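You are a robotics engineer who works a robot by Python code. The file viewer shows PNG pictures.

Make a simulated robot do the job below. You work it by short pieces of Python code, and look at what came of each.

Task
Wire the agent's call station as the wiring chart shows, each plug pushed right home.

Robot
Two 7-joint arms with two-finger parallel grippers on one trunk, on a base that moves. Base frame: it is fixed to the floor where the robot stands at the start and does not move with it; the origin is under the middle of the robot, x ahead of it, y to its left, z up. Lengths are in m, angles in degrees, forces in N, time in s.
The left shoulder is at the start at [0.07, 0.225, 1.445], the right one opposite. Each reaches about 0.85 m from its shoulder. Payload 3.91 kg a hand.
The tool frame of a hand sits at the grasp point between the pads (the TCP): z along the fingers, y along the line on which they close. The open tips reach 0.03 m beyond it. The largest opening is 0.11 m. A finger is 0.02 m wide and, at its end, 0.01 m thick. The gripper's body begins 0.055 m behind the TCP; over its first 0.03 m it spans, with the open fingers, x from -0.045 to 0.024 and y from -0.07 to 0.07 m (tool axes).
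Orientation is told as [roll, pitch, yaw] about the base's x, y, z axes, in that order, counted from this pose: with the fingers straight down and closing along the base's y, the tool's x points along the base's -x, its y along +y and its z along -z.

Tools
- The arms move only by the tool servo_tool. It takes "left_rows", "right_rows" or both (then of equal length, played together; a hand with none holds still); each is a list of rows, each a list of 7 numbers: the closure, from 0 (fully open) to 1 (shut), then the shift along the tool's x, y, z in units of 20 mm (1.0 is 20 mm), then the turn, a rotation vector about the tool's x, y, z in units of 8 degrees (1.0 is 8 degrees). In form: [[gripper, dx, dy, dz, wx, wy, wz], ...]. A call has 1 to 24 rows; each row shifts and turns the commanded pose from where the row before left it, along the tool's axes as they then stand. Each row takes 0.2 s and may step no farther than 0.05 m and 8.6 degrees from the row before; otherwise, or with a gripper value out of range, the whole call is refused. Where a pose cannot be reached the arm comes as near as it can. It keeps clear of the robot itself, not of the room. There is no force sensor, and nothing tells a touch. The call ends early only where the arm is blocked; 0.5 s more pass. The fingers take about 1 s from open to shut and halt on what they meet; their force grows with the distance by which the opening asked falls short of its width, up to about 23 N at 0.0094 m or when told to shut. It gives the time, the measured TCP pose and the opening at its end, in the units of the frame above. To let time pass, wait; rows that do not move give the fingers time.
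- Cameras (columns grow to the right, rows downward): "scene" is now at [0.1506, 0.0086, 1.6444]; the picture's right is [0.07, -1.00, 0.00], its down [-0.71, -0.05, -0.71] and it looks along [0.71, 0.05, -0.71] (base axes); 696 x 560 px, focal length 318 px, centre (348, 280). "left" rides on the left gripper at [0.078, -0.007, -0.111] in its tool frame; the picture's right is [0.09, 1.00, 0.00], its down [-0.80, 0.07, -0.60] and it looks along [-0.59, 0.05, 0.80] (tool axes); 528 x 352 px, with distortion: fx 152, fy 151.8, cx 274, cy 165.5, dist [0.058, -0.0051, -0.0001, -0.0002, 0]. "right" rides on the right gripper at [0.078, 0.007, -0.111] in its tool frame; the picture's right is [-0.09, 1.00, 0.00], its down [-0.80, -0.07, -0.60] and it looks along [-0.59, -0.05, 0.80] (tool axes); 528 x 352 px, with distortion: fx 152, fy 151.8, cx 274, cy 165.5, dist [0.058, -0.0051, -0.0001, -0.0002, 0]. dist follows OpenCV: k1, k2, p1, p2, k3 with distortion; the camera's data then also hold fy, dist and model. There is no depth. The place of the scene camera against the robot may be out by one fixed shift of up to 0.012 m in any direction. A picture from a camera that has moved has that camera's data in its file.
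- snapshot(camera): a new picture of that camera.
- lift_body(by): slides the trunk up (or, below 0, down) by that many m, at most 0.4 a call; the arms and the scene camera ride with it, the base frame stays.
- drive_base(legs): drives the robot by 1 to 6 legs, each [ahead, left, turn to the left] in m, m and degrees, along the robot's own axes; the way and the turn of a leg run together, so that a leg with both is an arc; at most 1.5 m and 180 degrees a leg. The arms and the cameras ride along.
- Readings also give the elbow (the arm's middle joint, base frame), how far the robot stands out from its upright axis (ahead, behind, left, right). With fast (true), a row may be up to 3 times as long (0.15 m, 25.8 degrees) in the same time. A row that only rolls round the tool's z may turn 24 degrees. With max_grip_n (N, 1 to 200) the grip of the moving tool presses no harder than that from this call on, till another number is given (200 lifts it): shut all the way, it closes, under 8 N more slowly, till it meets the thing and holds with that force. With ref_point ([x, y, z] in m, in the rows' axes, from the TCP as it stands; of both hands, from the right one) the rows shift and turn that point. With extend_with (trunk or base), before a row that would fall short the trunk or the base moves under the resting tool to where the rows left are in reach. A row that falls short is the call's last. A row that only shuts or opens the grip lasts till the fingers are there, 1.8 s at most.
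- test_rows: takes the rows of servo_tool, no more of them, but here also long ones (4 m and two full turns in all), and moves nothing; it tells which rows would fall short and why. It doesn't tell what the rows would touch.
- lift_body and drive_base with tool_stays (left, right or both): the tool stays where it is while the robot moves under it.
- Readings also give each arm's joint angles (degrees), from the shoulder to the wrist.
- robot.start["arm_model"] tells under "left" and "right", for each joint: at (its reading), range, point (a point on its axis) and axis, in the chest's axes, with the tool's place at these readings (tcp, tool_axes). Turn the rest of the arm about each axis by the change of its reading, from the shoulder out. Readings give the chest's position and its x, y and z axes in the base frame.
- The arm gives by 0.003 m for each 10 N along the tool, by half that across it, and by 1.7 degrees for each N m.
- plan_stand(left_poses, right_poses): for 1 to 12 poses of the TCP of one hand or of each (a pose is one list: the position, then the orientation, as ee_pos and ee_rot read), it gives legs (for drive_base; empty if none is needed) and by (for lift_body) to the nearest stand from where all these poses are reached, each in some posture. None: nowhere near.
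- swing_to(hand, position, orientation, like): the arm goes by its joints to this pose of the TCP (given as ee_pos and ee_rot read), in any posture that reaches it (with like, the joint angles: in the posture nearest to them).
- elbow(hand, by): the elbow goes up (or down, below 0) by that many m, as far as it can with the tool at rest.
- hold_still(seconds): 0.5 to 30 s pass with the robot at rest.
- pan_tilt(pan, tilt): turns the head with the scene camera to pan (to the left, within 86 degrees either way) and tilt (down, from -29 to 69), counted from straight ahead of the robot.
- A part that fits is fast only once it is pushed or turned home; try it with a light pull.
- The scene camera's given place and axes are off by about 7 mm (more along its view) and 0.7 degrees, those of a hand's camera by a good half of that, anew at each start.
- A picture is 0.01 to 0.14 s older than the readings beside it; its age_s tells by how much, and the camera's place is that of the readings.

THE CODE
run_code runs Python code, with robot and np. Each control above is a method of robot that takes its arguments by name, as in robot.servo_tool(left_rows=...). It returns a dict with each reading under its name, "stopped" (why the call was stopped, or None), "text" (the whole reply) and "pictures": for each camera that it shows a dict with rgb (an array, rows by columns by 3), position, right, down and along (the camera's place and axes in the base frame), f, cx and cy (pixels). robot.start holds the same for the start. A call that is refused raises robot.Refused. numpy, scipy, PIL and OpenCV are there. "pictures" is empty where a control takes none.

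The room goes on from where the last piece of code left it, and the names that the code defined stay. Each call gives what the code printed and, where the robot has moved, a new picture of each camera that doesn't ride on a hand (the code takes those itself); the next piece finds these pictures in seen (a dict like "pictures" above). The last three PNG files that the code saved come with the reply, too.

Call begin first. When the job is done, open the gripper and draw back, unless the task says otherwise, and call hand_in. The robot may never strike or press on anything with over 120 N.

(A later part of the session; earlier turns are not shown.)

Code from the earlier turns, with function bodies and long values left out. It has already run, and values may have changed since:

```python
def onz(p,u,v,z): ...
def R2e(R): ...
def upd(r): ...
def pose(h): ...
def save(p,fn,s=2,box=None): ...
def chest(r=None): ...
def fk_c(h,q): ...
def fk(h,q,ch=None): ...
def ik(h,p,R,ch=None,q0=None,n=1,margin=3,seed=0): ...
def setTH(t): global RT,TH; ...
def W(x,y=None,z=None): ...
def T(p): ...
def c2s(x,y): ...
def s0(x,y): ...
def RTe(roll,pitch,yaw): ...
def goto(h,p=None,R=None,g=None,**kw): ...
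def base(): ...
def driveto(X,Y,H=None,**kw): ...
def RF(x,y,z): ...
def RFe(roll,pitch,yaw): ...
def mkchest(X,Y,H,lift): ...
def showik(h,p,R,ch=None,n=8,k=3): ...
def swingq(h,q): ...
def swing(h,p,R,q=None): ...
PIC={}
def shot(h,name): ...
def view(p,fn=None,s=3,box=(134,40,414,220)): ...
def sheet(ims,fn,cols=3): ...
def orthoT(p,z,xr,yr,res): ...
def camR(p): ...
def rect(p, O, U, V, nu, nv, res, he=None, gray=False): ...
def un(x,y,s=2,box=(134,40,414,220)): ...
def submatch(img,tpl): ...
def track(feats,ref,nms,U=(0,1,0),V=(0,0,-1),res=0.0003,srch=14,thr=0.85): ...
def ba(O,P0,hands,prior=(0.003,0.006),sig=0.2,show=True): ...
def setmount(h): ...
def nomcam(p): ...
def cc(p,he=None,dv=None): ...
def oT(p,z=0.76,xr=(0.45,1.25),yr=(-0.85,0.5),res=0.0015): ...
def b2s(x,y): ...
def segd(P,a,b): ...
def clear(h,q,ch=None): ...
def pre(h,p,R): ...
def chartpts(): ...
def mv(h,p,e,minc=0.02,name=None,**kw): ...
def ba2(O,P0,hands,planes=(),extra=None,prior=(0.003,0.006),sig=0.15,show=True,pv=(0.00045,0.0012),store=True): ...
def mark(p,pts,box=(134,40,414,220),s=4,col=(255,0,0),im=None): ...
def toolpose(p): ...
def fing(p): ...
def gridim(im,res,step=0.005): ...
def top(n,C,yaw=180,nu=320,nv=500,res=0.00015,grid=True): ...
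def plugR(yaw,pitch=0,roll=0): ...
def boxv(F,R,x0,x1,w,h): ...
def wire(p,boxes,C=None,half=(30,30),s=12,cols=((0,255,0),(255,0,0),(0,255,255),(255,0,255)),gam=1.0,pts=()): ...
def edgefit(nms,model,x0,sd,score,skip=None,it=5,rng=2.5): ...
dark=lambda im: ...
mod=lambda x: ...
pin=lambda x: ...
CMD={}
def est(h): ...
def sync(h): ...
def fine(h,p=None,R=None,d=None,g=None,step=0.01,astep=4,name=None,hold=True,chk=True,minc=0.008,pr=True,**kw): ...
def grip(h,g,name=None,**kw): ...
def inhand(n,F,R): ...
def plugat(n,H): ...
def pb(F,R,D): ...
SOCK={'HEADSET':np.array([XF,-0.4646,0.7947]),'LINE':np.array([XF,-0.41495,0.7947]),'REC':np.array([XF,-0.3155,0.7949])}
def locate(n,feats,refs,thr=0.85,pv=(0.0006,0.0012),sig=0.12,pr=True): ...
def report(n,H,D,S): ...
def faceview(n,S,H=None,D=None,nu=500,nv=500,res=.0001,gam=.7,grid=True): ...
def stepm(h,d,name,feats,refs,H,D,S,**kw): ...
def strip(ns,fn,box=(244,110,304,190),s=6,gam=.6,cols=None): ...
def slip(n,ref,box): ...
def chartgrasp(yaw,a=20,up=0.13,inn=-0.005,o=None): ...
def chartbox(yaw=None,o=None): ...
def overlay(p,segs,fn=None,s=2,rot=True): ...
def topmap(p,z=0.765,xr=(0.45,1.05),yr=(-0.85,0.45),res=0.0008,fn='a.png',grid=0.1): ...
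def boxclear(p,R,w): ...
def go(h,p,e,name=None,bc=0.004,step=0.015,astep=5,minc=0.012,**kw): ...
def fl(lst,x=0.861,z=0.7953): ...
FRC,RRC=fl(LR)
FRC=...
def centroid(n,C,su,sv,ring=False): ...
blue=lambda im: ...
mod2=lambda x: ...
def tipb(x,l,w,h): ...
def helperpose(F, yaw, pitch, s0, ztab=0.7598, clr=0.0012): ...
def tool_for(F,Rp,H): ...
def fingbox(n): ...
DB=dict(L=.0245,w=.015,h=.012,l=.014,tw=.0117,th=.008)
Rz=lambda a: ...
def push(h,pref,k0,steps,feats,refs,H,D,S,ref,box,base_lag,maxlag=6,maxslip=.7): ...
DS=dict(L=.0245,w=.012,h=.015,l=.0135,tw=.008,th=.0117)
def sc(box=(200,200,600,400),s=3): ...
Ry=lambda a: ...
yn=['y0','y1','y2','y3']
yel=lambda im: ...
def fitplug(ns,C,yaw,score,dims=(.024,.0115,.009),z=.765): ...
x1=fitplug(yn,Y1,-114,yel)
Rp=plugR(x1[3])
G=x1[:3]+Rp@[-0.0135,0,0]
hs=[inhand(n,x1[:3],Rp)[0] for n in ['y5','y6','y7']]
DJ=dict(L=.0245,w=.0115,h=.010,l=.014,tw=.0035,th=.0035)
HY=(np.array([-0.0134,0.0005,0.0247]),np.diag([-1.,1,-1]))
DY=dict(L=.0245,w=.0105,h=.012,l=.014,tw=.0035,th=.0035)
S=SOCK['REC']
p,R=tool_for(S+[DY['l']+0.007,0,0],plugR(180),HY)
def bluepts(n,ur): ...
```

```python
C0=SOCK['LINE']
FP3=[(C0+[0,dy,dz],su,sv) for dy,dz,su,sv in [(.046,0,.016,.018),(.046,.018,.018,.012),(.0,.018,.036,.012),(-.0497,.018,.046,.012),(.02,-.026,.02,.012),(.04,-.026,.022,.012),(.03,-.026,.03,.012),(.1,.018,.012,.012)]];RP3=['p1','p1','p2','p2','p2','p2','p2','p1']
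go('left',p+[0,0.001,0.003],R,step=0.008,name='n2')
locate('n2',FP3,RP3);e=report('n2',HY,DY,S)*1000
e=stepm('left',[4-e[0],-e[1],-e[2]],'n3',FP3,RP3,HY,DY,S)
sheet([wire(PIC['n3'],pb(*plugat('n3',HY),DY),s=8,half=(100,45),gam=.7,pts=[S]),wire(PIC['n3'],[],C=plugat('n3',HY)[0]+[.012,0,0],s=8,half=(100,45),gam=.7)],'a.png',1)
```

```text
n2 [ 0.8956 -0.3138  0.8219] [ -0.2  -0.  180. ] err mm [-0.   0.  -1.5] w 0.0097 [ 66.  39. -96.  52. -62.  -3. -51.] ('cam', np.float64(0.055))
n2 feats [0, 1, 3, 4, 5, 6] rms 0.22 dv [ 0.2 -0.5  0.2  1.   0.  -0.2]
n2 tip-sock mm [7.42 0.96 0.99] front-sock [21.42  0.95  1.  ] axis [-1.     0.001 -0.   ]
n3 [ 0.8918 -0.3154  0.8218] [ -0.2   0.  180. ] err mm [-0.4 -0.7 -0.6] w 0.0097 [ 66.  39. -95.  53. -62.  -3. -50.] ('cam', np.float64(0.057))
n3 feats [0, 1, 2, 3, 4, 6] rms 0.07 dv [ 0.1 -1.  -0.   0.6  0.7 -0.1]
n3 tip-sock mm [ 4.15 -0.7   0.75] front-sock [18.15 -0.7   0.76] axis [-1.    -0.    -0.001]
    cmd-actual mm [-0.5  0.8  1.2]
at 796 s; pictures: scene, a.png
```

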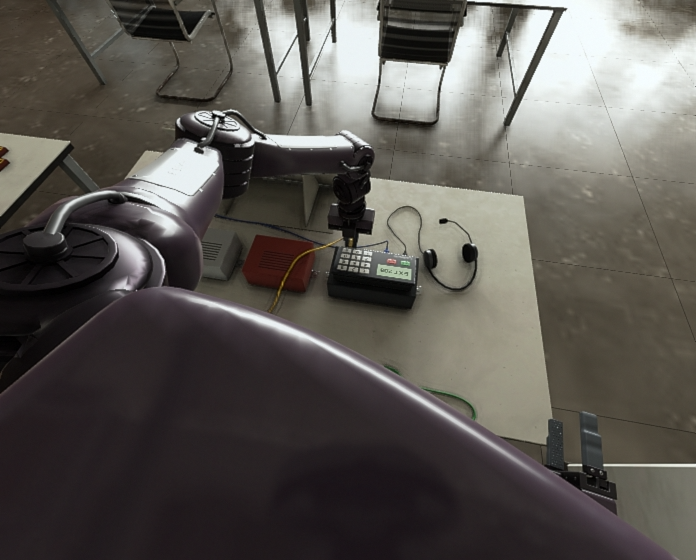

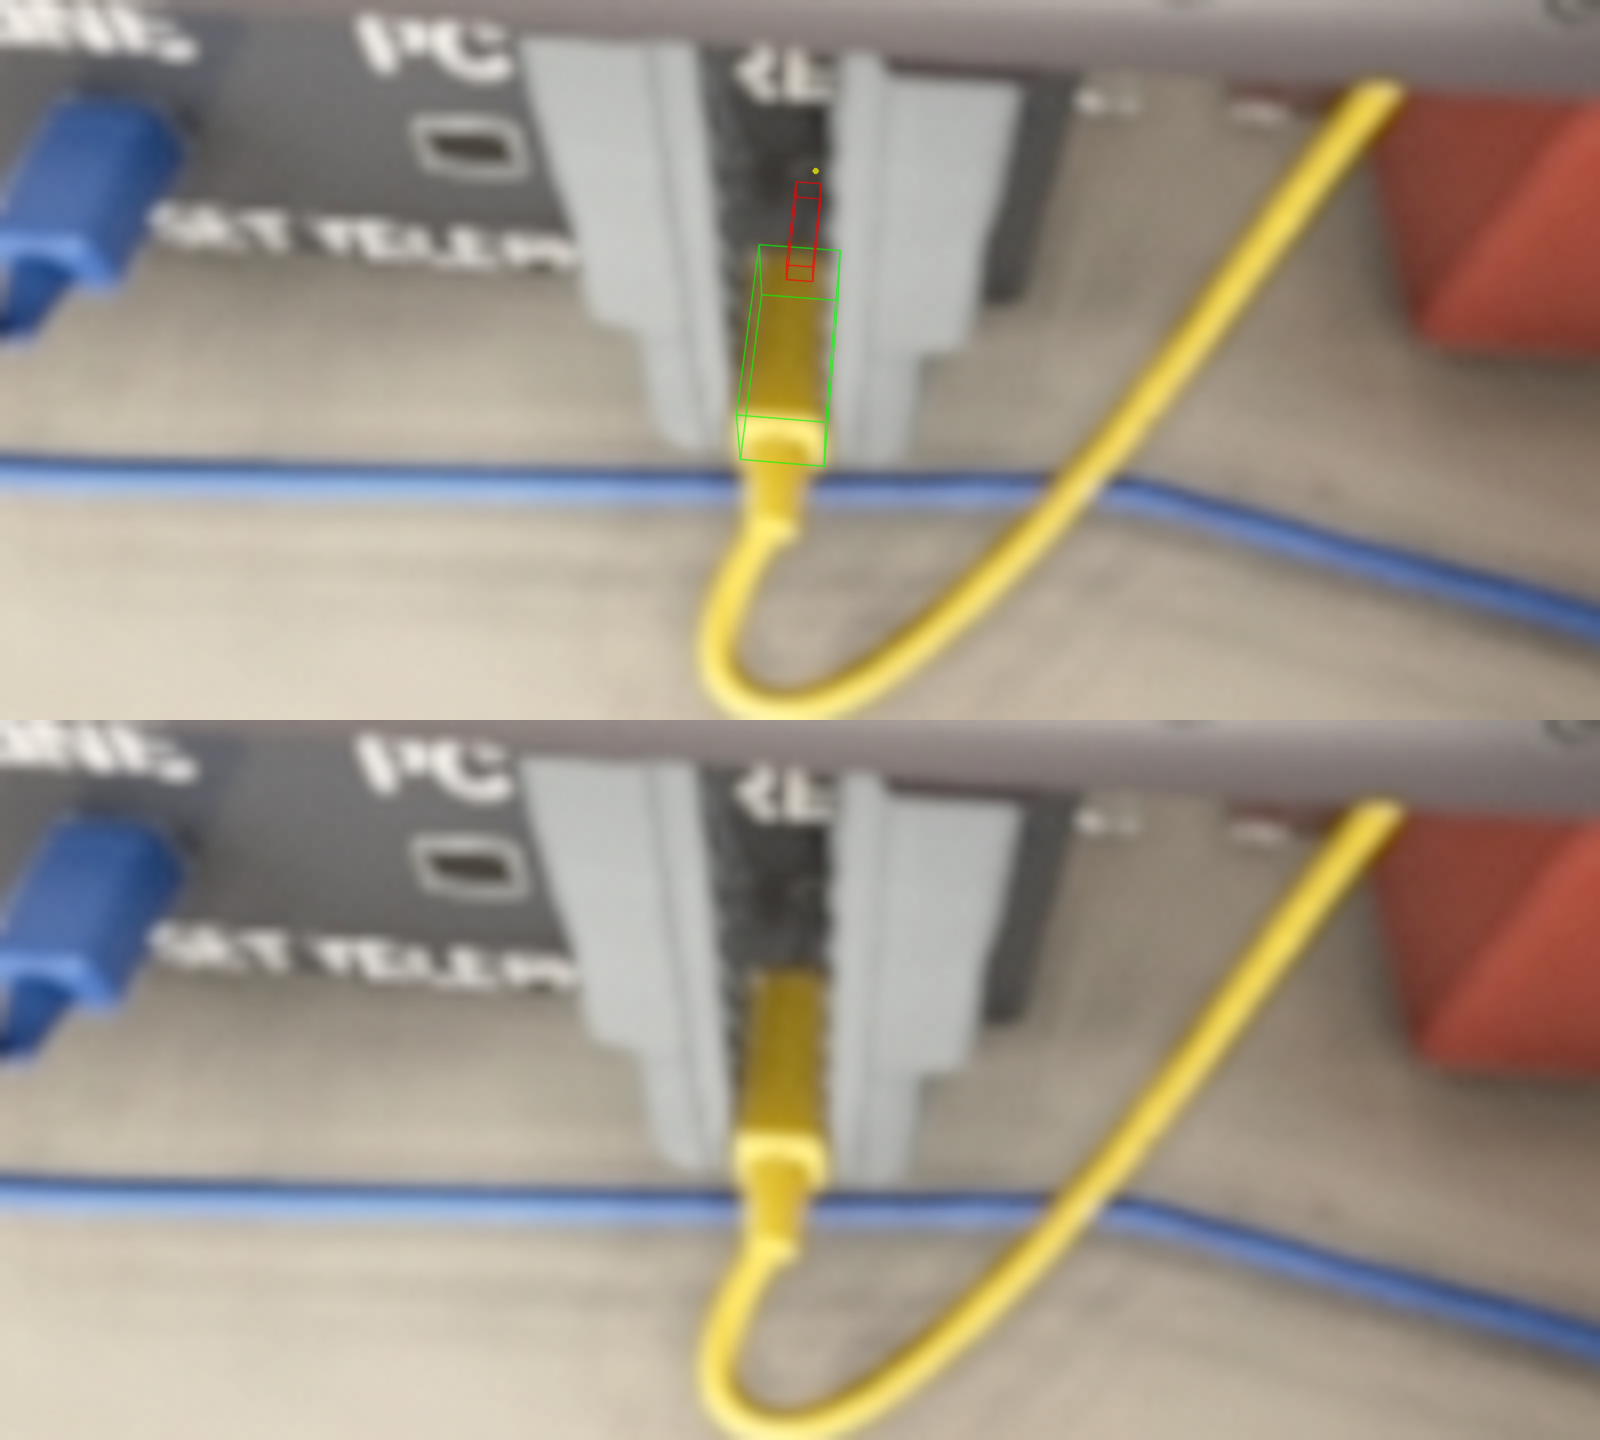

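```python
HY=(np.array([-0.0134,0.0007,0.0247]),np.diag([-1.,1,-1]))
FP3=[(C0+[0,dy,dz],su,sv) for dy,dz,su,sv in [(.0497,0,.022,.018),(.0497,.019,.026,.014),(.0,.019,.036,.012),(-.0497,.019,.046,.012),(.02,-.026,.02,.012),(.04,-.026,.022,.012),(.03,-.026,.03,.012),(.055,-.026,.02,.012)]];RP3=['p1','p1','p2','p2','p2','p2','p2','p2']
locate('n3',FP3,RP3);e=report('n3',HY,DY,S)*1000
e=stepm('left',[1.5-e[0],-e[1]*.7,-e[2]*.7],'n4',FP3,RP3,HY,DY,S)
SB=(272,133,282,145)
bl=(CMD['left'][0]-toolpose(PIC['n4'])[0])[0]*1000
ns=push('left','n',5,[[-1.5,-e[1]*.6,-e[2]*.6],[-2.5,0,0],[-2.5,0,0]],FP3,RP3,HY,DY,S,'n4',SB,bl,maxlag=3)
strip(['n4']+ns,'a.png',s=7)
```

```text
n3 feats [0, 1, 2, 3, 4, 6] rms 0.12 dv [-0.  -0.9 -0.3  0.8  0.5 -0.4]
n3 tip-sock mm [ 4.25 -0.71  0.94] front-sock [18.25 -0.71  0.96] axis [-1.    -0.    -0.001]
n4 [ 0.8906 -0.3149  0.8194] [ -0.2  -0.  180. ] err mm [ 1.1 -0.6 -2.4] w 0.0097 [ 65.  40. -95.  54. -62.  -4. -50.] ('cam', np.float64(0.06))
n4 feats [0, 1, 2, 3, 4, 5, 6, 7] rms 0.12 dv [-0.1  0.5  0.7 -0.6  0.5 -0.1]
n4 tip-sock mm [ 1.08 -0.24 -1.2 ] front-sock [15.08 -0.24 -1.22] axis [-1.     0.     0.001]
    cmd-actual mm [-0.3  0.7  2.6]
n5 nf 8 front-sock [14.09 -0.01 -0.11] axis [ 0.001 -0.   ] lag 0.5 slip [-0.05999999865889549, -0.019999999552965164, 1.0] w 0.0097
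n6 nf 8 front-sock [12.41 -0.19 -0.04] axis [ 0.001 -0.001] lag 1.3 slip [-0.05999999865889549, -0.019999999552965164, 1.0] w 0.0097
n7 nf 7 front-sock [ 9.5  -0.4  -1.07] axis [-0.    -0.004] lag 0.8 slip [-0.05999999865889549, -0.0, 1.0] w 0.0097
at 801 s; pictures: scene, a.png
```

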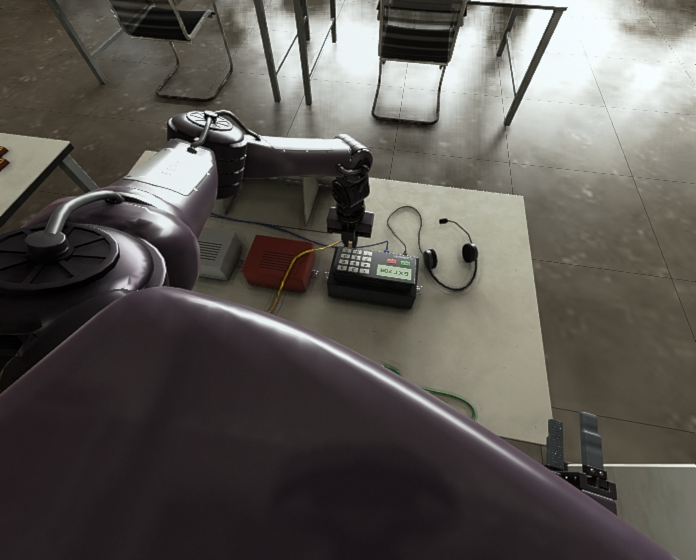

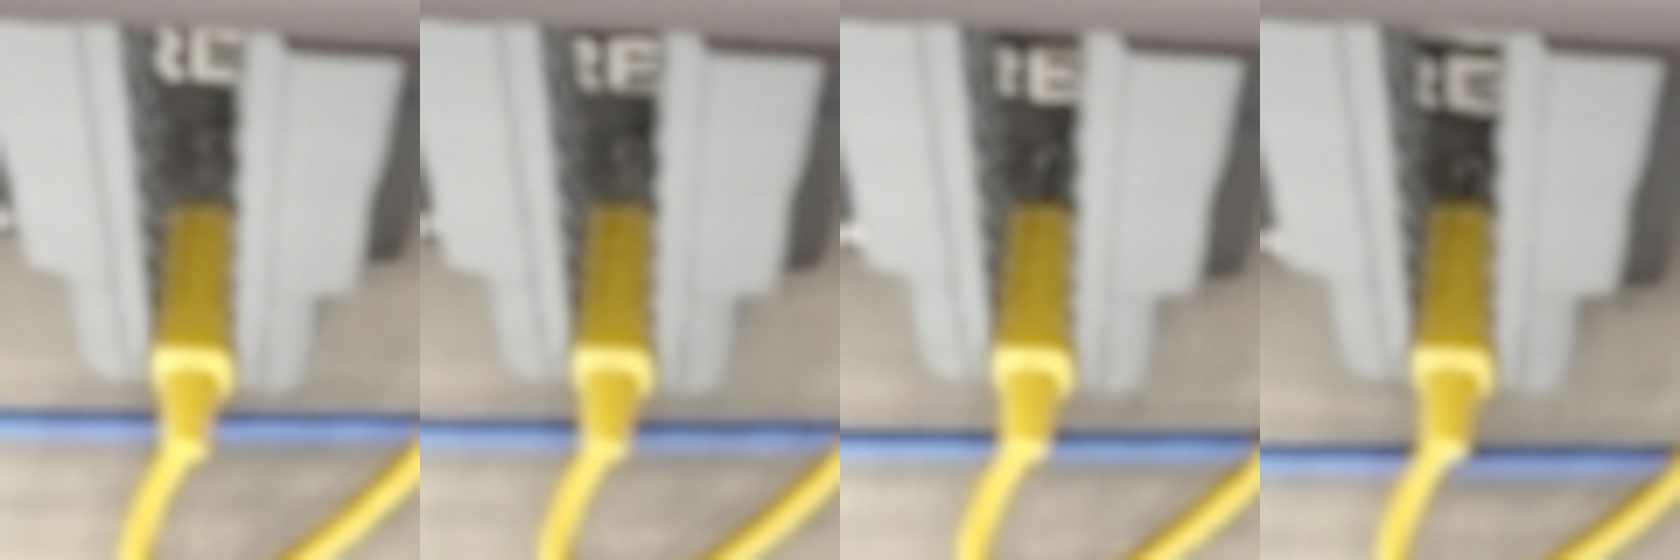

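```python
ns=push('left','n',8,[[-2,0,0]]*9,FP3,RP3,HY,DY,S,'n4',SB,bl,maxlag=6.8)
strip(ns[-4:],'a.png',s=7)
```

```text
n8 nf 8 front-sock [ 7.56 -0.24 -0.87] axis [-0.001 -0.004] lag 0.8 slip [-0.05999999865889549, 0.029999999329447746, 1.0] w 0.0097
n9 nf 7 front-sock [ 6.23 -0.23 -0.92] axis [-0.002 -0.006] lag 1.5 slip [-0.09000000357627869, 0.009999999776482582, 1.0] w 0.0097
n10 nf 8 front-sock [ 5.65 -0.2  -0.89] axis [-0.003 -0.008] lag 2.8 slip [-0.12999999523162842, -0.03999999910593033, 1.0] w 0.0097
n11 nf 7 front-sock [ 4.82 -0.18 -0.96] axis [-0.004 -0.01 ] lag 4.0 slip [-0.09000000357627869, 0.019999999552965164, 1.0] w 0.0097
n12 nf 8 front-sock [ 3.92 -0.2  -0.86] axis [-0.004 -0.015] lag 4.9 slip [-0.05999999865889549, -0.009999999776482582, 1.0] w 0.0097
n13 nf 7 front-sock [ 3.51 -0.17 -0.77] axis [-0.006 -0.017] lag 6.5 slip [-0.05000000074505806, -0.0, 1.0] w 0.0097
n14 nf 8 front-sock [-0.52 -0.37 -1.09] axis [-0.005 -0.012] lag 4.6 slip [-0.03999999910593033, 0.0, 1.0] w 0.0097
n15 nf 8 front-sock [-0.45 -0.37 -1.01] axis [-0.004 -0.016] lag 6.5 slip [-0.09000000357627869, 0.0, 1.0] w 0.0097
n16 nf 7 front-sock [-0.43 -0.27 -0.87] axis [-0.006 -0.021] lag 8.4 slip [-0.03999999910593033, -0.019999999552965164, 1.0] w 0.0097
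at 809 s; pictures: scene, a.png
```

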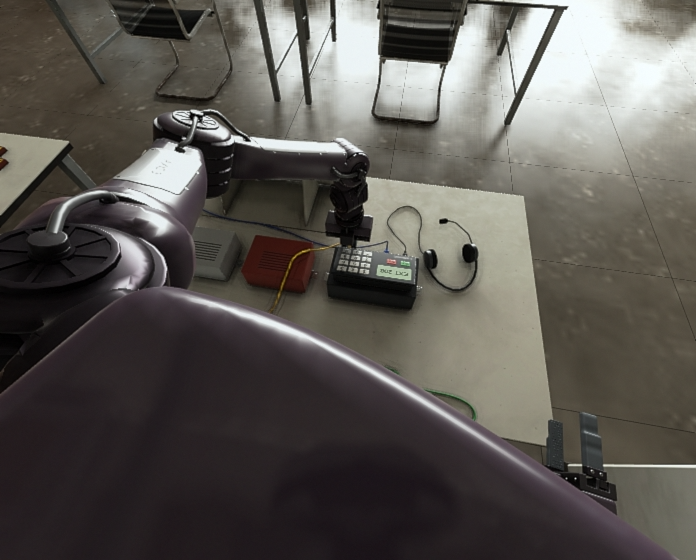

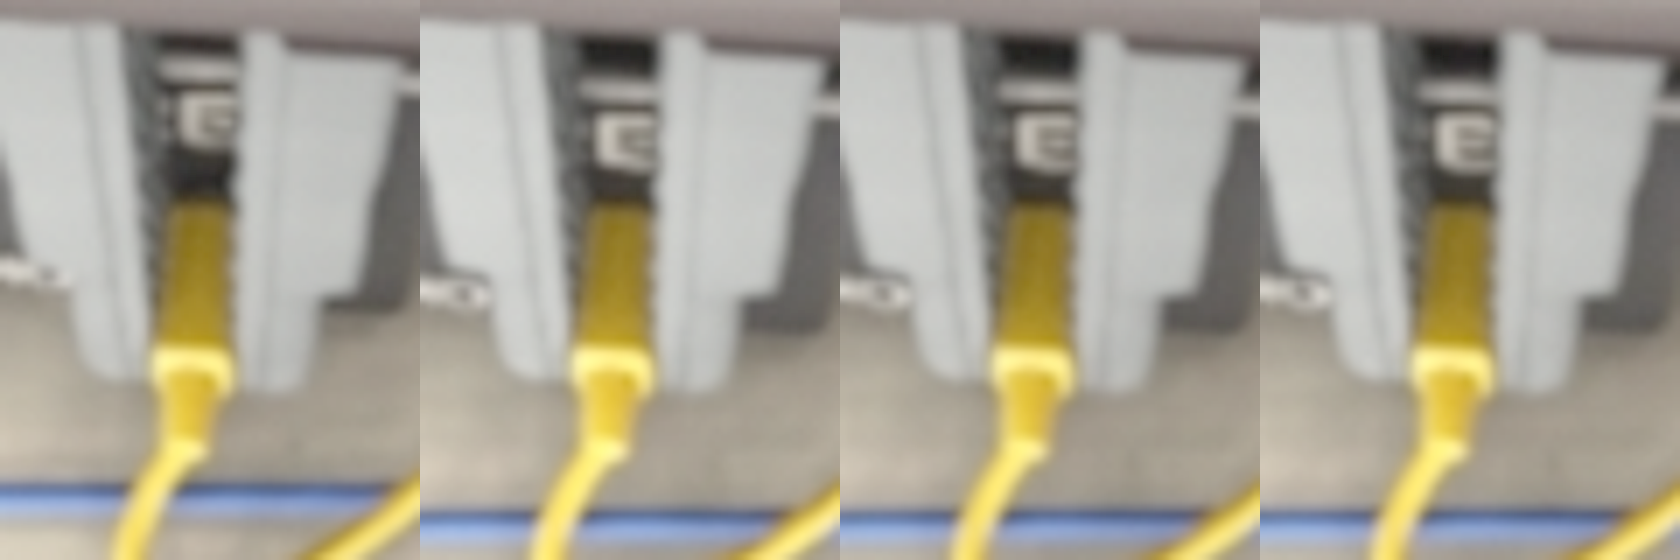

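```python
ns=push('left','n',17,[[8.5,0,0],[1.5,0,0],[-6.5,0,0],[4.8,0,0]],FP3,RP3,HY,DY,S,'n4',SB,bl,maxlag=10)
grip('left',0.81,name='n21')
fine('left',d=[0.003,0,0.035],name='n22',step=0.008)
go('left',[0.875,-0.31,0.90],(0,8,180),name='n23')
locate('n22',FP3,RP3,thr=.8)
wire(PIC['n22'],pb(S,plugR(180),DY)[:1],s=8,half=(76,46),gam=.6).save('a.png')
go('left',[0.80,-0.22,0.90],(0,8,180),step=0.025)
go('left',[0.66,-0.12,0.90],(0,0,170),step=0.025,g=0.6,name='z0')
topmap(PIC['z0'],z=0.765,xr=(0.5,0.82),yr=(-0.35,0.1),res=0.0004,fn='b.png',grid=0.05);
```

```text
n17 nf 7 front-sock [-0.44 -0.32 -1.17] axis [-0.001 -0.001] lag 0.4 slip [-0.10999999940395355, 0.009999999776482582, 1.0] w 0.0097
n18 nf 7 front-sock [-0.5  -0.32 -1.15] axis [-0.002  0.001] lag -1.1 slip [-0.07999999821186066, 0.019999999552965164, 1.0] w 0.0097
n19 nf 8 front-sock [-0.4  -0.32 -0.94] axis [-0.002 -0.01 ] lag 5.2 slip [-0.09000000357627869, 0.0, 1.0] w 0.0097
n20 nf 7 front-sock [-0.4  -0.3  -1.02] axis [-0.001 -0.001] lag 0.7 slip [-0.09000000357627869, 0.009999999776482582, 1.0] w 0.0097
n21 [ 0.8745 -0.315   0.8202] err mm [ 1.3 -0.9 -2.3] w 0.0212
n22 [ 0.8771 -0.3147  0.8563] [  -0.     0.  -179.9] err mm [ 0.9 -0.6 -1.1] w 0.0212 [ 68.  46. -93.  65. -66.  -6. -46.] ('cam', np.float64(0.055))
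n23 [ 0.8762 -0.3103  0.8991] [   0.2    7.7 -179.9] err mm [ 1.2 -0.3 -0.9] w 0.0212 [ 71.  54. -93.  81. -64. -14. -40.] ('cam', np.float64(0.052))
n22 feats [0, 1, 2, 3, 4, 6, 7] rms 0.17 dv [-0.3 -0.5  0.9  0.2  0.1 -0.3]
 [ 0.8    -0.2203  0.8977] [  0.2   7.7 180. ] err mm [ 0.  -0.3 -2.3] w 0.0212 [ 66.  75. -94. 102. -59. -17. -42.] ('cam', np.float64(0.106))
z0 [ 0.6613 -0.1201  0.897 ] [ -0.2  -0.  169.9] err mm [ 1.3 -0.1 -3. ] w 0.0437 [ 56.  99. -98. 120. -51. -15. -60.] ('cam', np.float64(0.23))
at 824 s; pictures: scene, a.png, b.png
```

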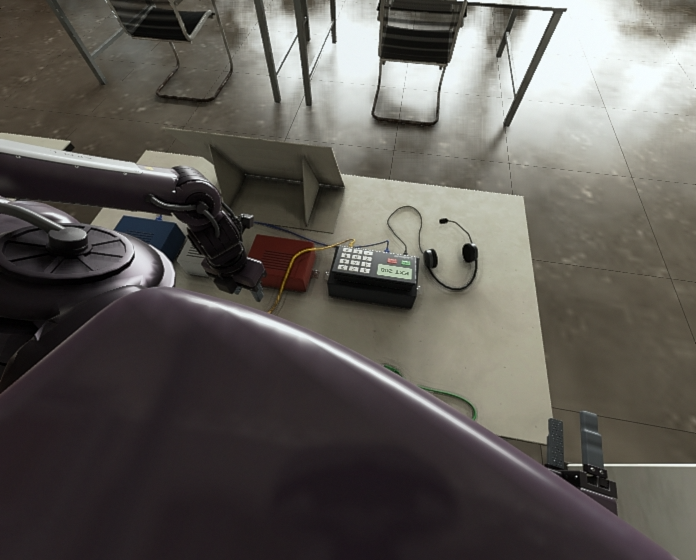

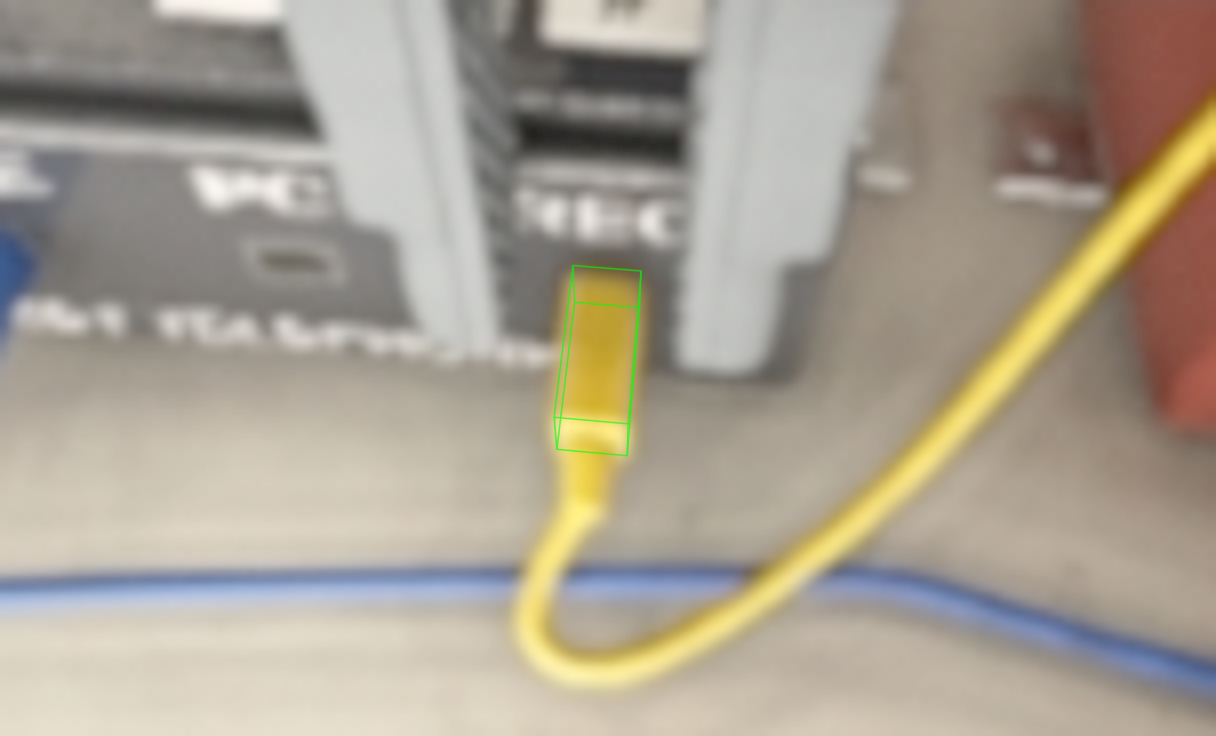

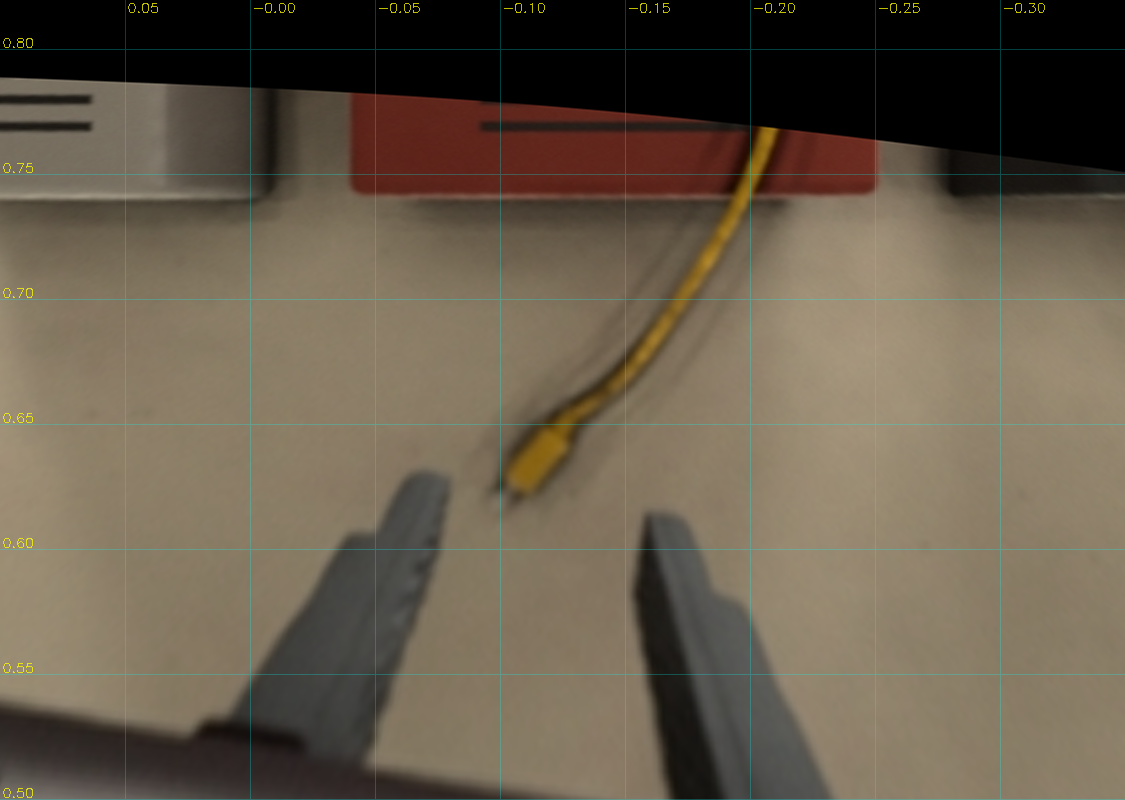

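```python
go('left',[0.635,-0.11,0.83],(0,0,140),name='z1',step=0.02)
go('left',[0.615,-0.11,0.825],(0,-15,175),name='z2')
go('left',[0.645,-0.095,0.825],(0,-15,112),name='z3')
go('left',[0.636,-0.114,0.812],(0,0,140),name='z4')
zn=['z1','z2','z3','z4']
x2=edgefit(zn,mod2,[0.6265,-0.1062,.7655,140,.024,.0105,.009,0,0],[.005,.005,.003,8,.0005,.002,.002,10,5],yel,skip=lambda a,b:a<4 and b<4);print(x2)
sheet([wire(PIC[n],[mod2(x2),tipb(x2,.014,.0035,.0035)],s=8,half=(29,34),gam=.7) for n in zn]+[wire(PIC[n],[],C=mod2(x2).mean(0),s=8,half=(29,34),gam=.7) for n in zn],'a.png',4)
```

```text
z1 [ 0.635  -0.1081  0.8277] [  0.2  -0.2 139.7] err mm [-0.   1.9 -2.3] w 0.0437 [  47.   93. -104.  113.  -35.  -17.  -94.] ('cam', np.float64(0.284))
z2 [ 0.6157 -0.1104  0.8227] [ -0.3 -15.3 174.6] err mm [ 0.7 -0.4 -2.3] w 0.0437 [  48.   86. -100.  105.  -53.   -6.  -55.] ('cam', np.float64(0.254))
z3 [ 0.6456 -0.0945  0.823 ] [  0.2 -15.2 112.1] err mm [ 0.6  0.5 -2. ] w 0.0437 [  49.   82.  -99.  106.  -57.  -23. -111.] ('body', np.float64(0.252))
z4 [ 0.6364 -0.1137  0.8102] [ -0.2  -0.1 139.7] err mm [ 0.4  0.3 -1.8] w 0.0437 [  43.   89. -101.  110.  -33.  -18.  -94.] ('body', np.float64(0.281))
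edges 178 rms 0.4166170967698622
[  0.6264  -0.1073   0.7666 140.4769   0.024    0.0118   0.0025   1.4207   1.5289]
at 834 s; pictures: scene, a.png
```

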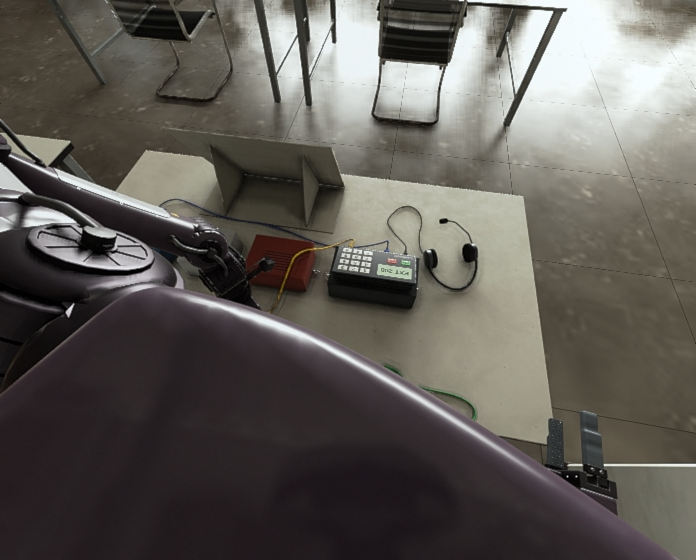

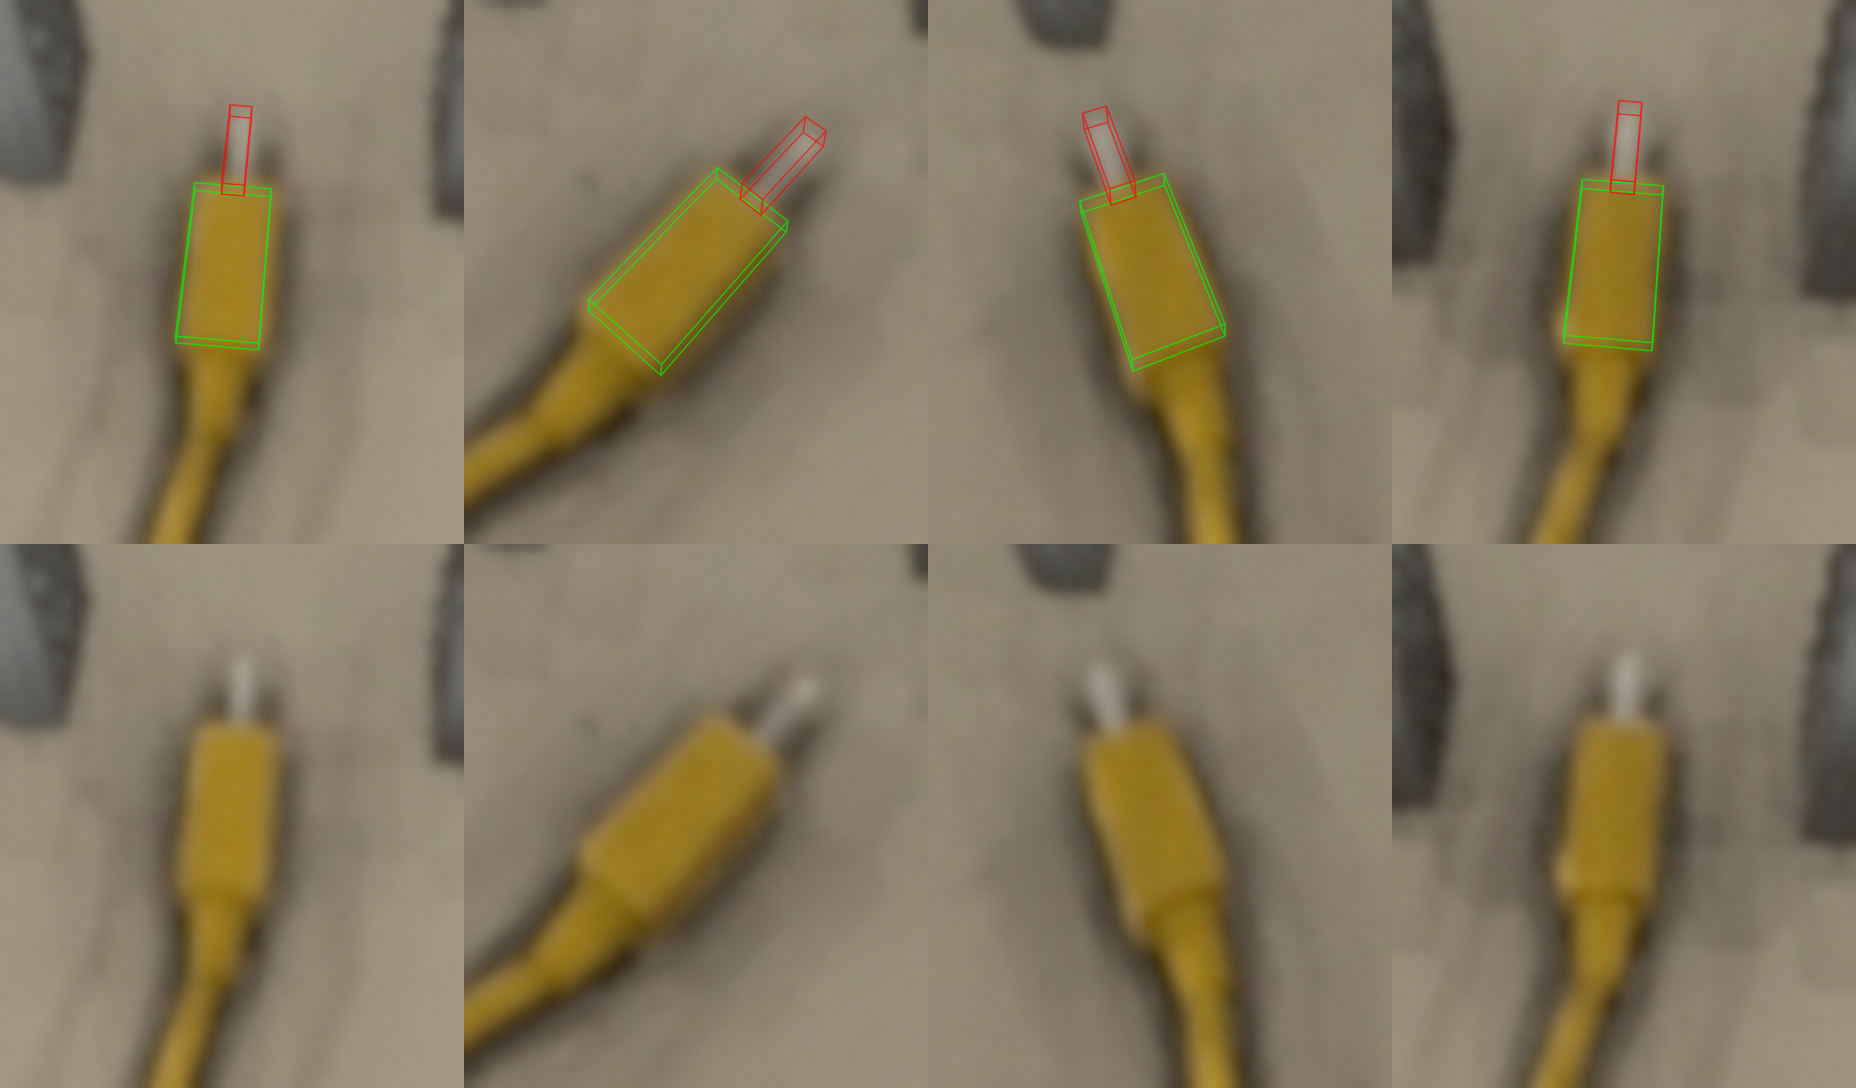

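```python
yr=lambda im:200*(im[...,0]+im[...,1]-2*im[...,2])/(im.sum(2)+60)
xx=edgefit(yn,mod2,[0.5716,-0.0422,.7655,-113.5,.0245,.0105,.011,0,0],[.005,.005,.003,8,.0005,.002,.002,10,5],yr,skip=lambda a,b:a<4 and b<4);print('first plug',xx)
x2=edgefit(zn,mod2,[0.6265,-0.1072,.7655,140,.0245,.012,.010,0,0],[.005,.005,.003,8,.0005,.001,.001,10,5],yr,skip=lambda a,b:a<4 and b<4);print(x2)
sheet([wire(PIC[n],[mod2(x2),tipb(x2,.014,.0035,.0035)],s=8,half=(29,34),gam=.7) for n in zn],'a.png',4)
```

```text
edges 223 rms 0.5457929199992283
first plug [   0.571    -0.0432    0.7634 -113.8066    0.0245    0.0139    0.0059    2.8845    5.1479]
edges 183 rms 0.5387975983419458
[  0.6252  -0.1063   0.7663 140.1759   0.0245   0.0152  -0.0024  -7.888   -0.5003]
at 834 s; pictures: a.png
```

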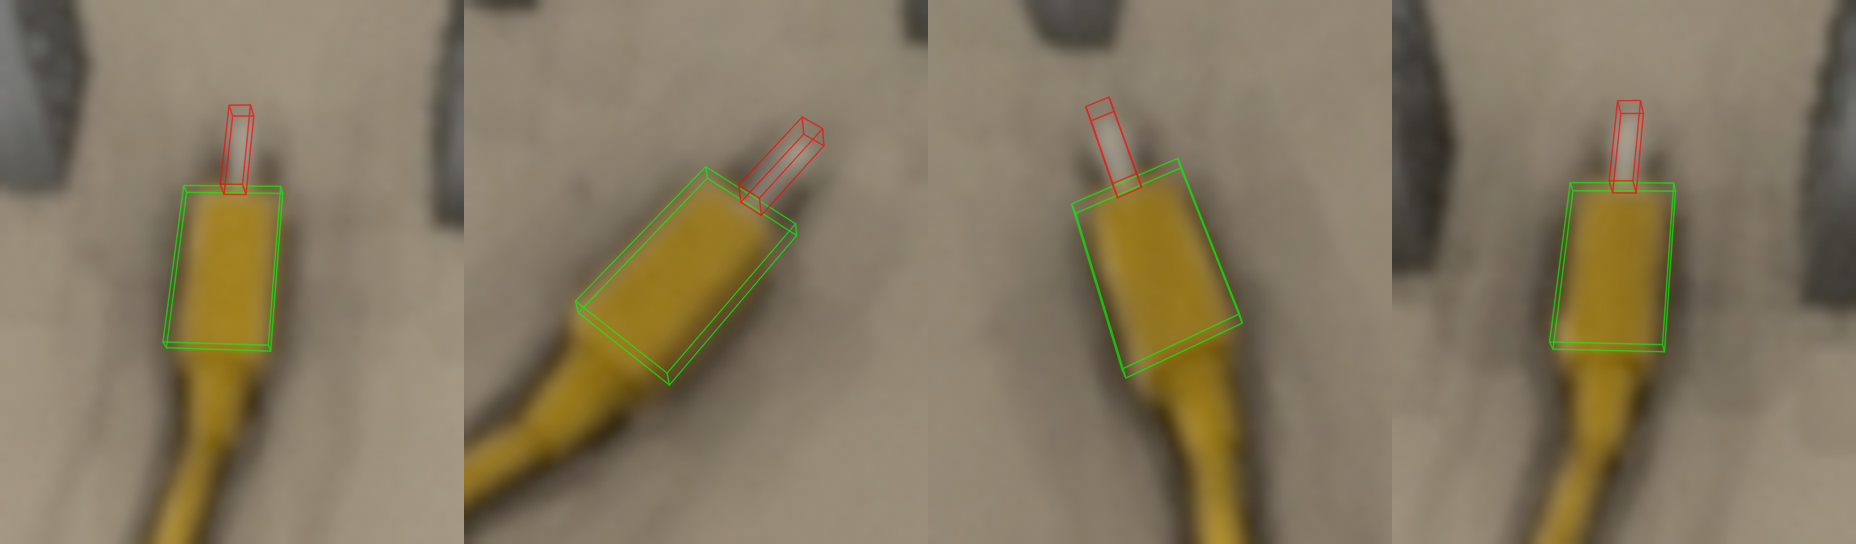

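```python
print(DY,DJ,DB,DS)
print(pose('left'))
```

```text
{'L': 0.0245, 'w': 0.0105, 'h': 0.012, 'l': 0.014, 'tw': 0.0035, 'th': 0.0035} {'L': 0.0245, 'w': 0.0115, 'h': 0.01, 'l': 0.014, 'tw': 0.0035, 'th': 0.0035} {'L': 0.0245, 'w': 0.015, 'h': 0.012, 'l': 0.0135, 'tw': 0.0117, 'th': 0.008} {'L': 0.0245, 'w': 0.012, 'h': 0.015, 'l': 0.0135, 'tw': 0.008, 'th': 0.0117}
(array([0.6124, 0.2072, 0.81  ]), array([[ 0.9803, -0.1977, -0.001 ],
       [-0.1977, -0.9803,  0.0038],
       [-0.0017, -0.0035, -1.    ]]))
at 834 s; pictures: none, as the robot has not moved
```

```python
shot('left','z0');print(toolpose(PIC['z0']),CMD['left'])
view(PIC['z0'],'a.png',s=4,box=(154,40,394,220))
print([k for k in PIC.keys()][-30:])
print(FRC,RRC)
```

```text
(array([ 0.6364, -0.1137,  0.8102]), array([[ 0.763 , -0.6464,  0.0005],
       [-0.6464, -0.763 ,  0.0032],
       [-0.0017, -0.0028, -1.    ]])) (array([ 0.636, -0.114,  0.812]), array([[ 0.766 , -0.6428,  0.    ],
       [-0.6428, -0.766 ,  0.    ],
       [ 0.    ,  0.    , -1.    ]]))
['y8', 'n0', 'n1', 'n2', 'n3', 'n4', 'n5', 'n6', 'n7', 'n8', 'n9', 'n10', 'n11', 'n12', 'n13', 'n14', 'n15', 'n16', 'n17', 'n18', 'n19', 'n20', 'n21', 'n22', 'n23', 'z0', 'z1', 'z2', 'z3', 'z4']
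[(array([ 0.8608, -0.1926,  0.7949]), 0.013, 0.013), (array([ 0.8609, -0.1411,  0.7947]), 0.013, 0.013), (array([ 0.8612, -0.0912,  0.7953]), 0.022, 0.013), (array([0.8609, 0.029 , 0.7957]), 0.022, 0.013), (array([0.8609, 0.0792, 0.7958]), 0.022, 0.016), (array([ 0.8609, -0.1923,  0.815 ]), 0.02, 0.015), (array([ 0.8609, -0.1413,  0.8155]), 0.035, 0.015), (array([ 0.8608, -0.0904,  0.8133]), 0.035, 0.015), (array([0.8608, 0.0293, 0.8149]), 0.035, 0.015), (array([0.8608, 0.0793, 0.815 ]), 0.035, 0.015), (array([ 0.8608, -0.178 ,  0.7695]), 0.034, 0.013), (array([ 0.8609, -0.1431,  0.7684]), 0.034, 0.013), (array([ 0.8608, -0.1069,  0.7682]), 0.04, 0.013), (array([0.8608, 0.0182, 0.7698]), 0.03, 0.012), (array([0.8607, 0.0521, 0.7695]), 0.034, 0.012), (array([0.8606, 0.0883, 0.7699]), 0.034, 0.012)] ['g6', 'g4', 'g4', 'g7', 'g5', 'g6', 'g2', 'g1', 'g4', 'g4', 'g2', 'g4', 'g4', 'g7', 'g7', 'g5']
at 834 s; pictures: a.png
```

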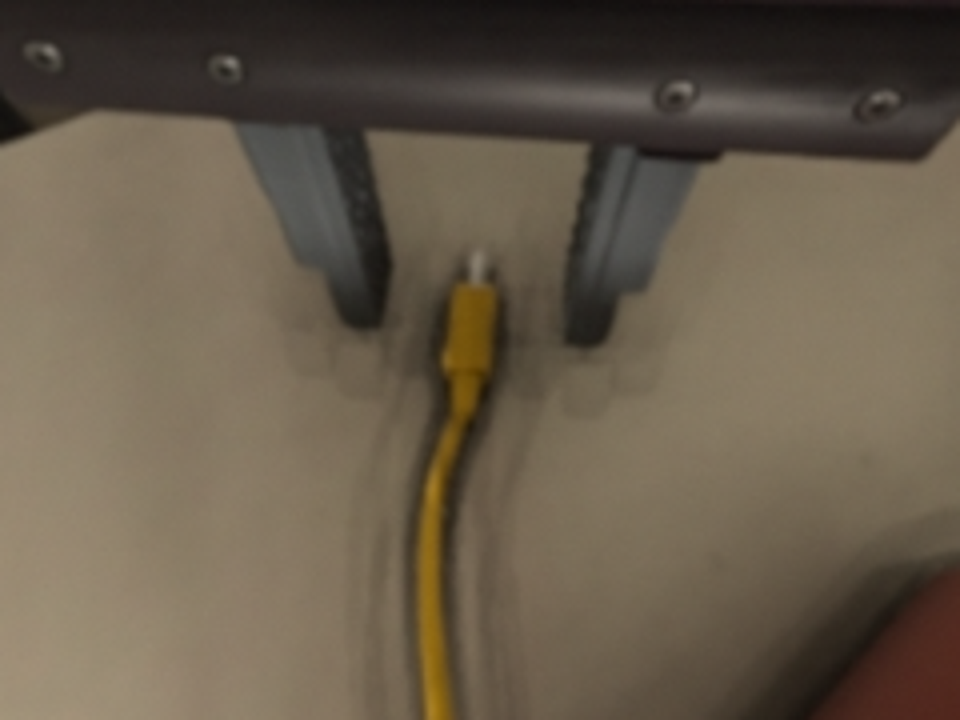

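```python
DY2={'L':0.0245,'w':0.012,'h':0.0105,'l':0.014,'tw':0.0035,'th':0.0035}
print(x2)
F2=np.array([0.626,-0.107,0.7651]);R2=plugR(140.3)
ims=[wire(PIC[n],pb(F2,R2,DY2),half=(26,26),s=11,gam=0.8) for n in ['z0','z1','z2','z3','z4']]
sheet(ims,'a.png',3)
for n in ['z0','z1','z2','z3','z4']: print(n,toolpose(PIC[n])[0],R2e(toolpose(PIC[n])[1]))
```

```text
[  0.6252  -0.1063   0.7663 140.1759   0.0245   0.0152  -0.0024  -7.888   -0.5003]
z0 [ 0.6364 -0.1137  0.8102] [ -0.1616  -0.0967 139.7298]
z1 [ 0.635  -0.1081  0.8277] [  0.1675  -0.2077 139.69  ]
z2 [ 0.6157 -0.1104  0.8227] [ -0.2709 -15.3402 174.6396]
z3 [ 0.6456 -0.0945  0.823 ] [  0.2173 -15.1709 112.0662]
z4 [ 0.6364 -0.1137  0.8102] [ -0.1616  -0.0967 139.7298]
at 834 s; pictures: a.png
```

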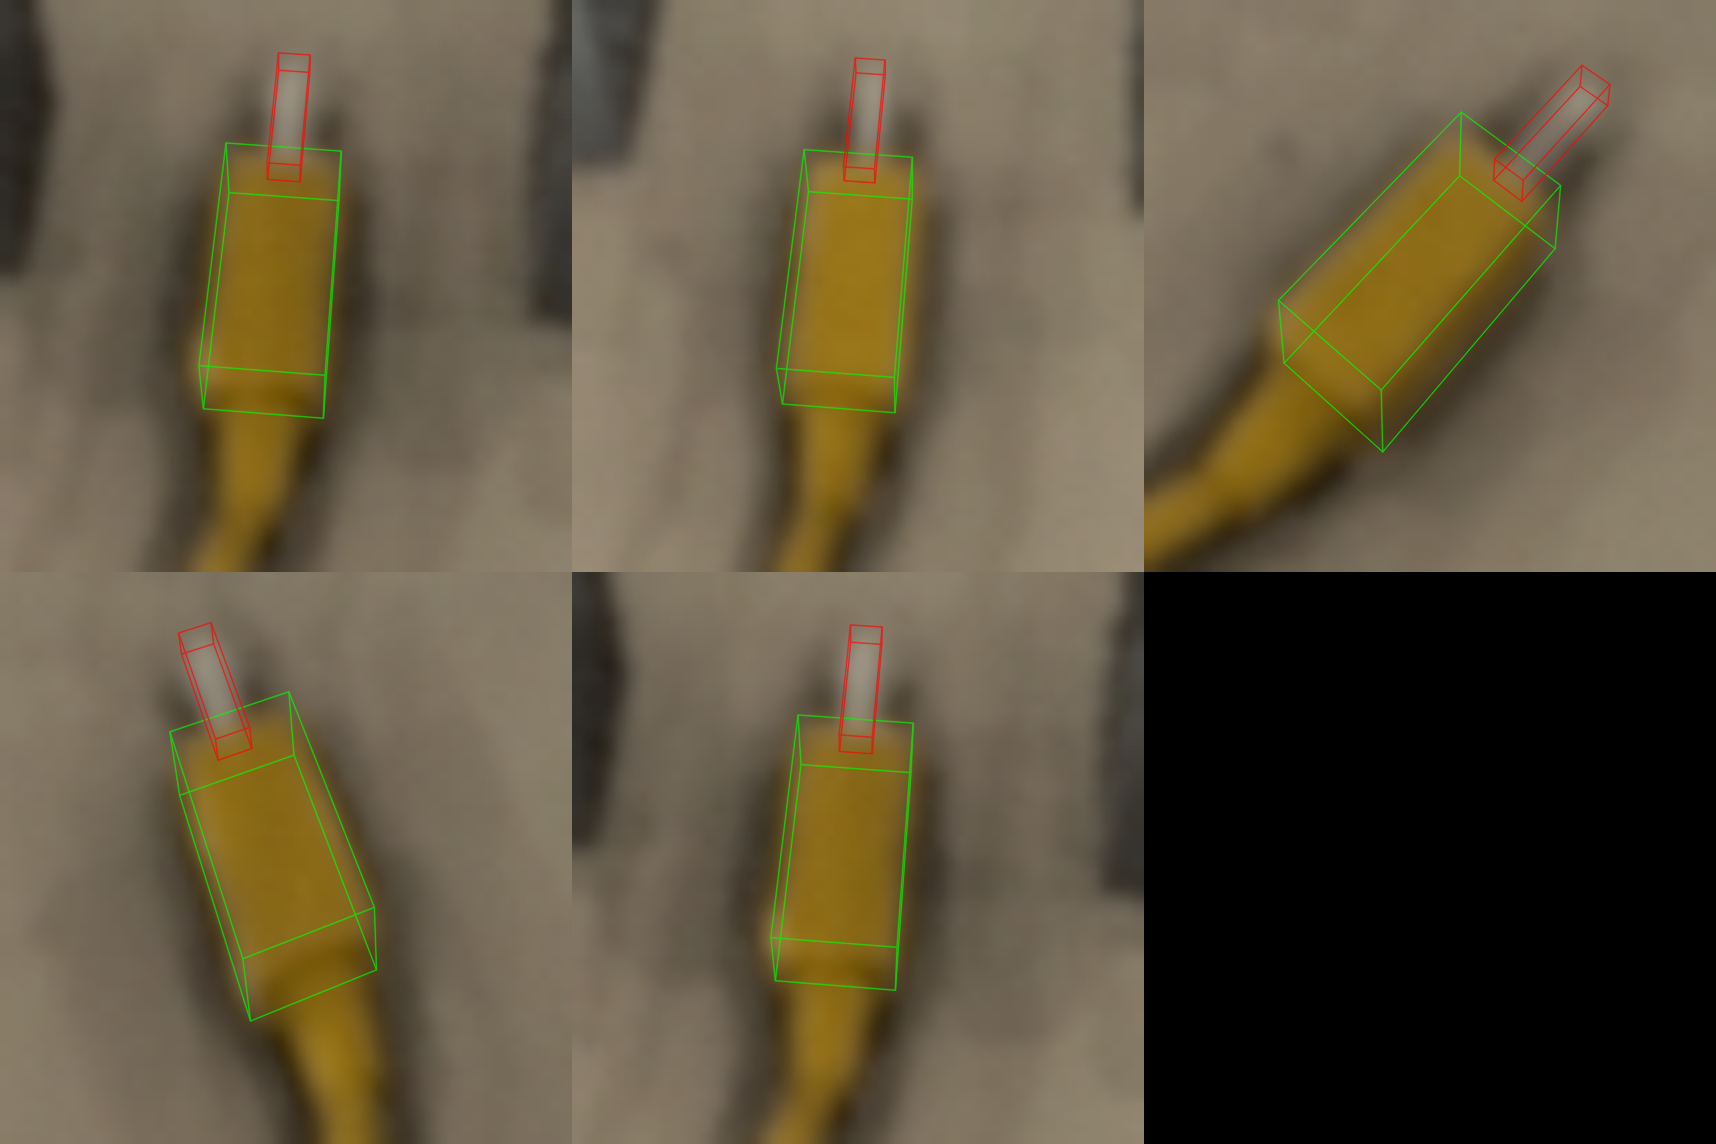

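```python
F2=np.array([0.6262,-0.1071,0.7651])
Hn=(np.array([-0.0134,0.0007,0.0258]),np.diag([-1.,1,-1]))
pt,Rt=tool_for(F2,R2,Hn);print(pt,R2e(Rt))
grip('left',0.75)
fine('left',pt+[0,0,0.012],Rt,name='z5')
e=toolpose(PIC['z5'])[0]-(pt+[0,0,0.012])
fine('left',pt+[0,0,0.004]-e,Rt,name='z6',step=0.004)
sheet([wire(PIC[n],pb(F2,R2,DY2),half=(36,30),s=11,gam=0.8) for n in ['z5','z6']],'a.png',2)
print(inhand('z6',F2,R2))
```

```text
[ 0.637  -0.1151  0.7909] [  0.    0.  140.3]
 [ 0.6367 -0.114   0.8105] err mm [ 0.7  0.  -1.5] w 0.0278
z5 [ 0.6389 -0.1143  0.8011] [ -0.1  -0.1 140.2] err mm [ 2.   0.8 -1.8] w 0.0278 [  42.   88. -101.  108.  -32.  -18.  -93.] ('body', np.float64(0.276))
z6 [ 0.6351 -0.1148  0.7955] [ -0.2  -0.1 140.1] err mm [ 0.1  1.1 -1.2] w 0.0278 [  41.   87. -102.  108.  -31.  -18.  -93.] ('body', np.float64(0.276))
(array([-0.0117, -0.0002,  0.0304]), array([[-1.    ,  0.0028, -0.0015],
       [ 0.0028,  1.    , -0.0027],
       [ 0.0015, -0.0027, -1.    ]]))
at 838 s; pictures: scene, a.png
```

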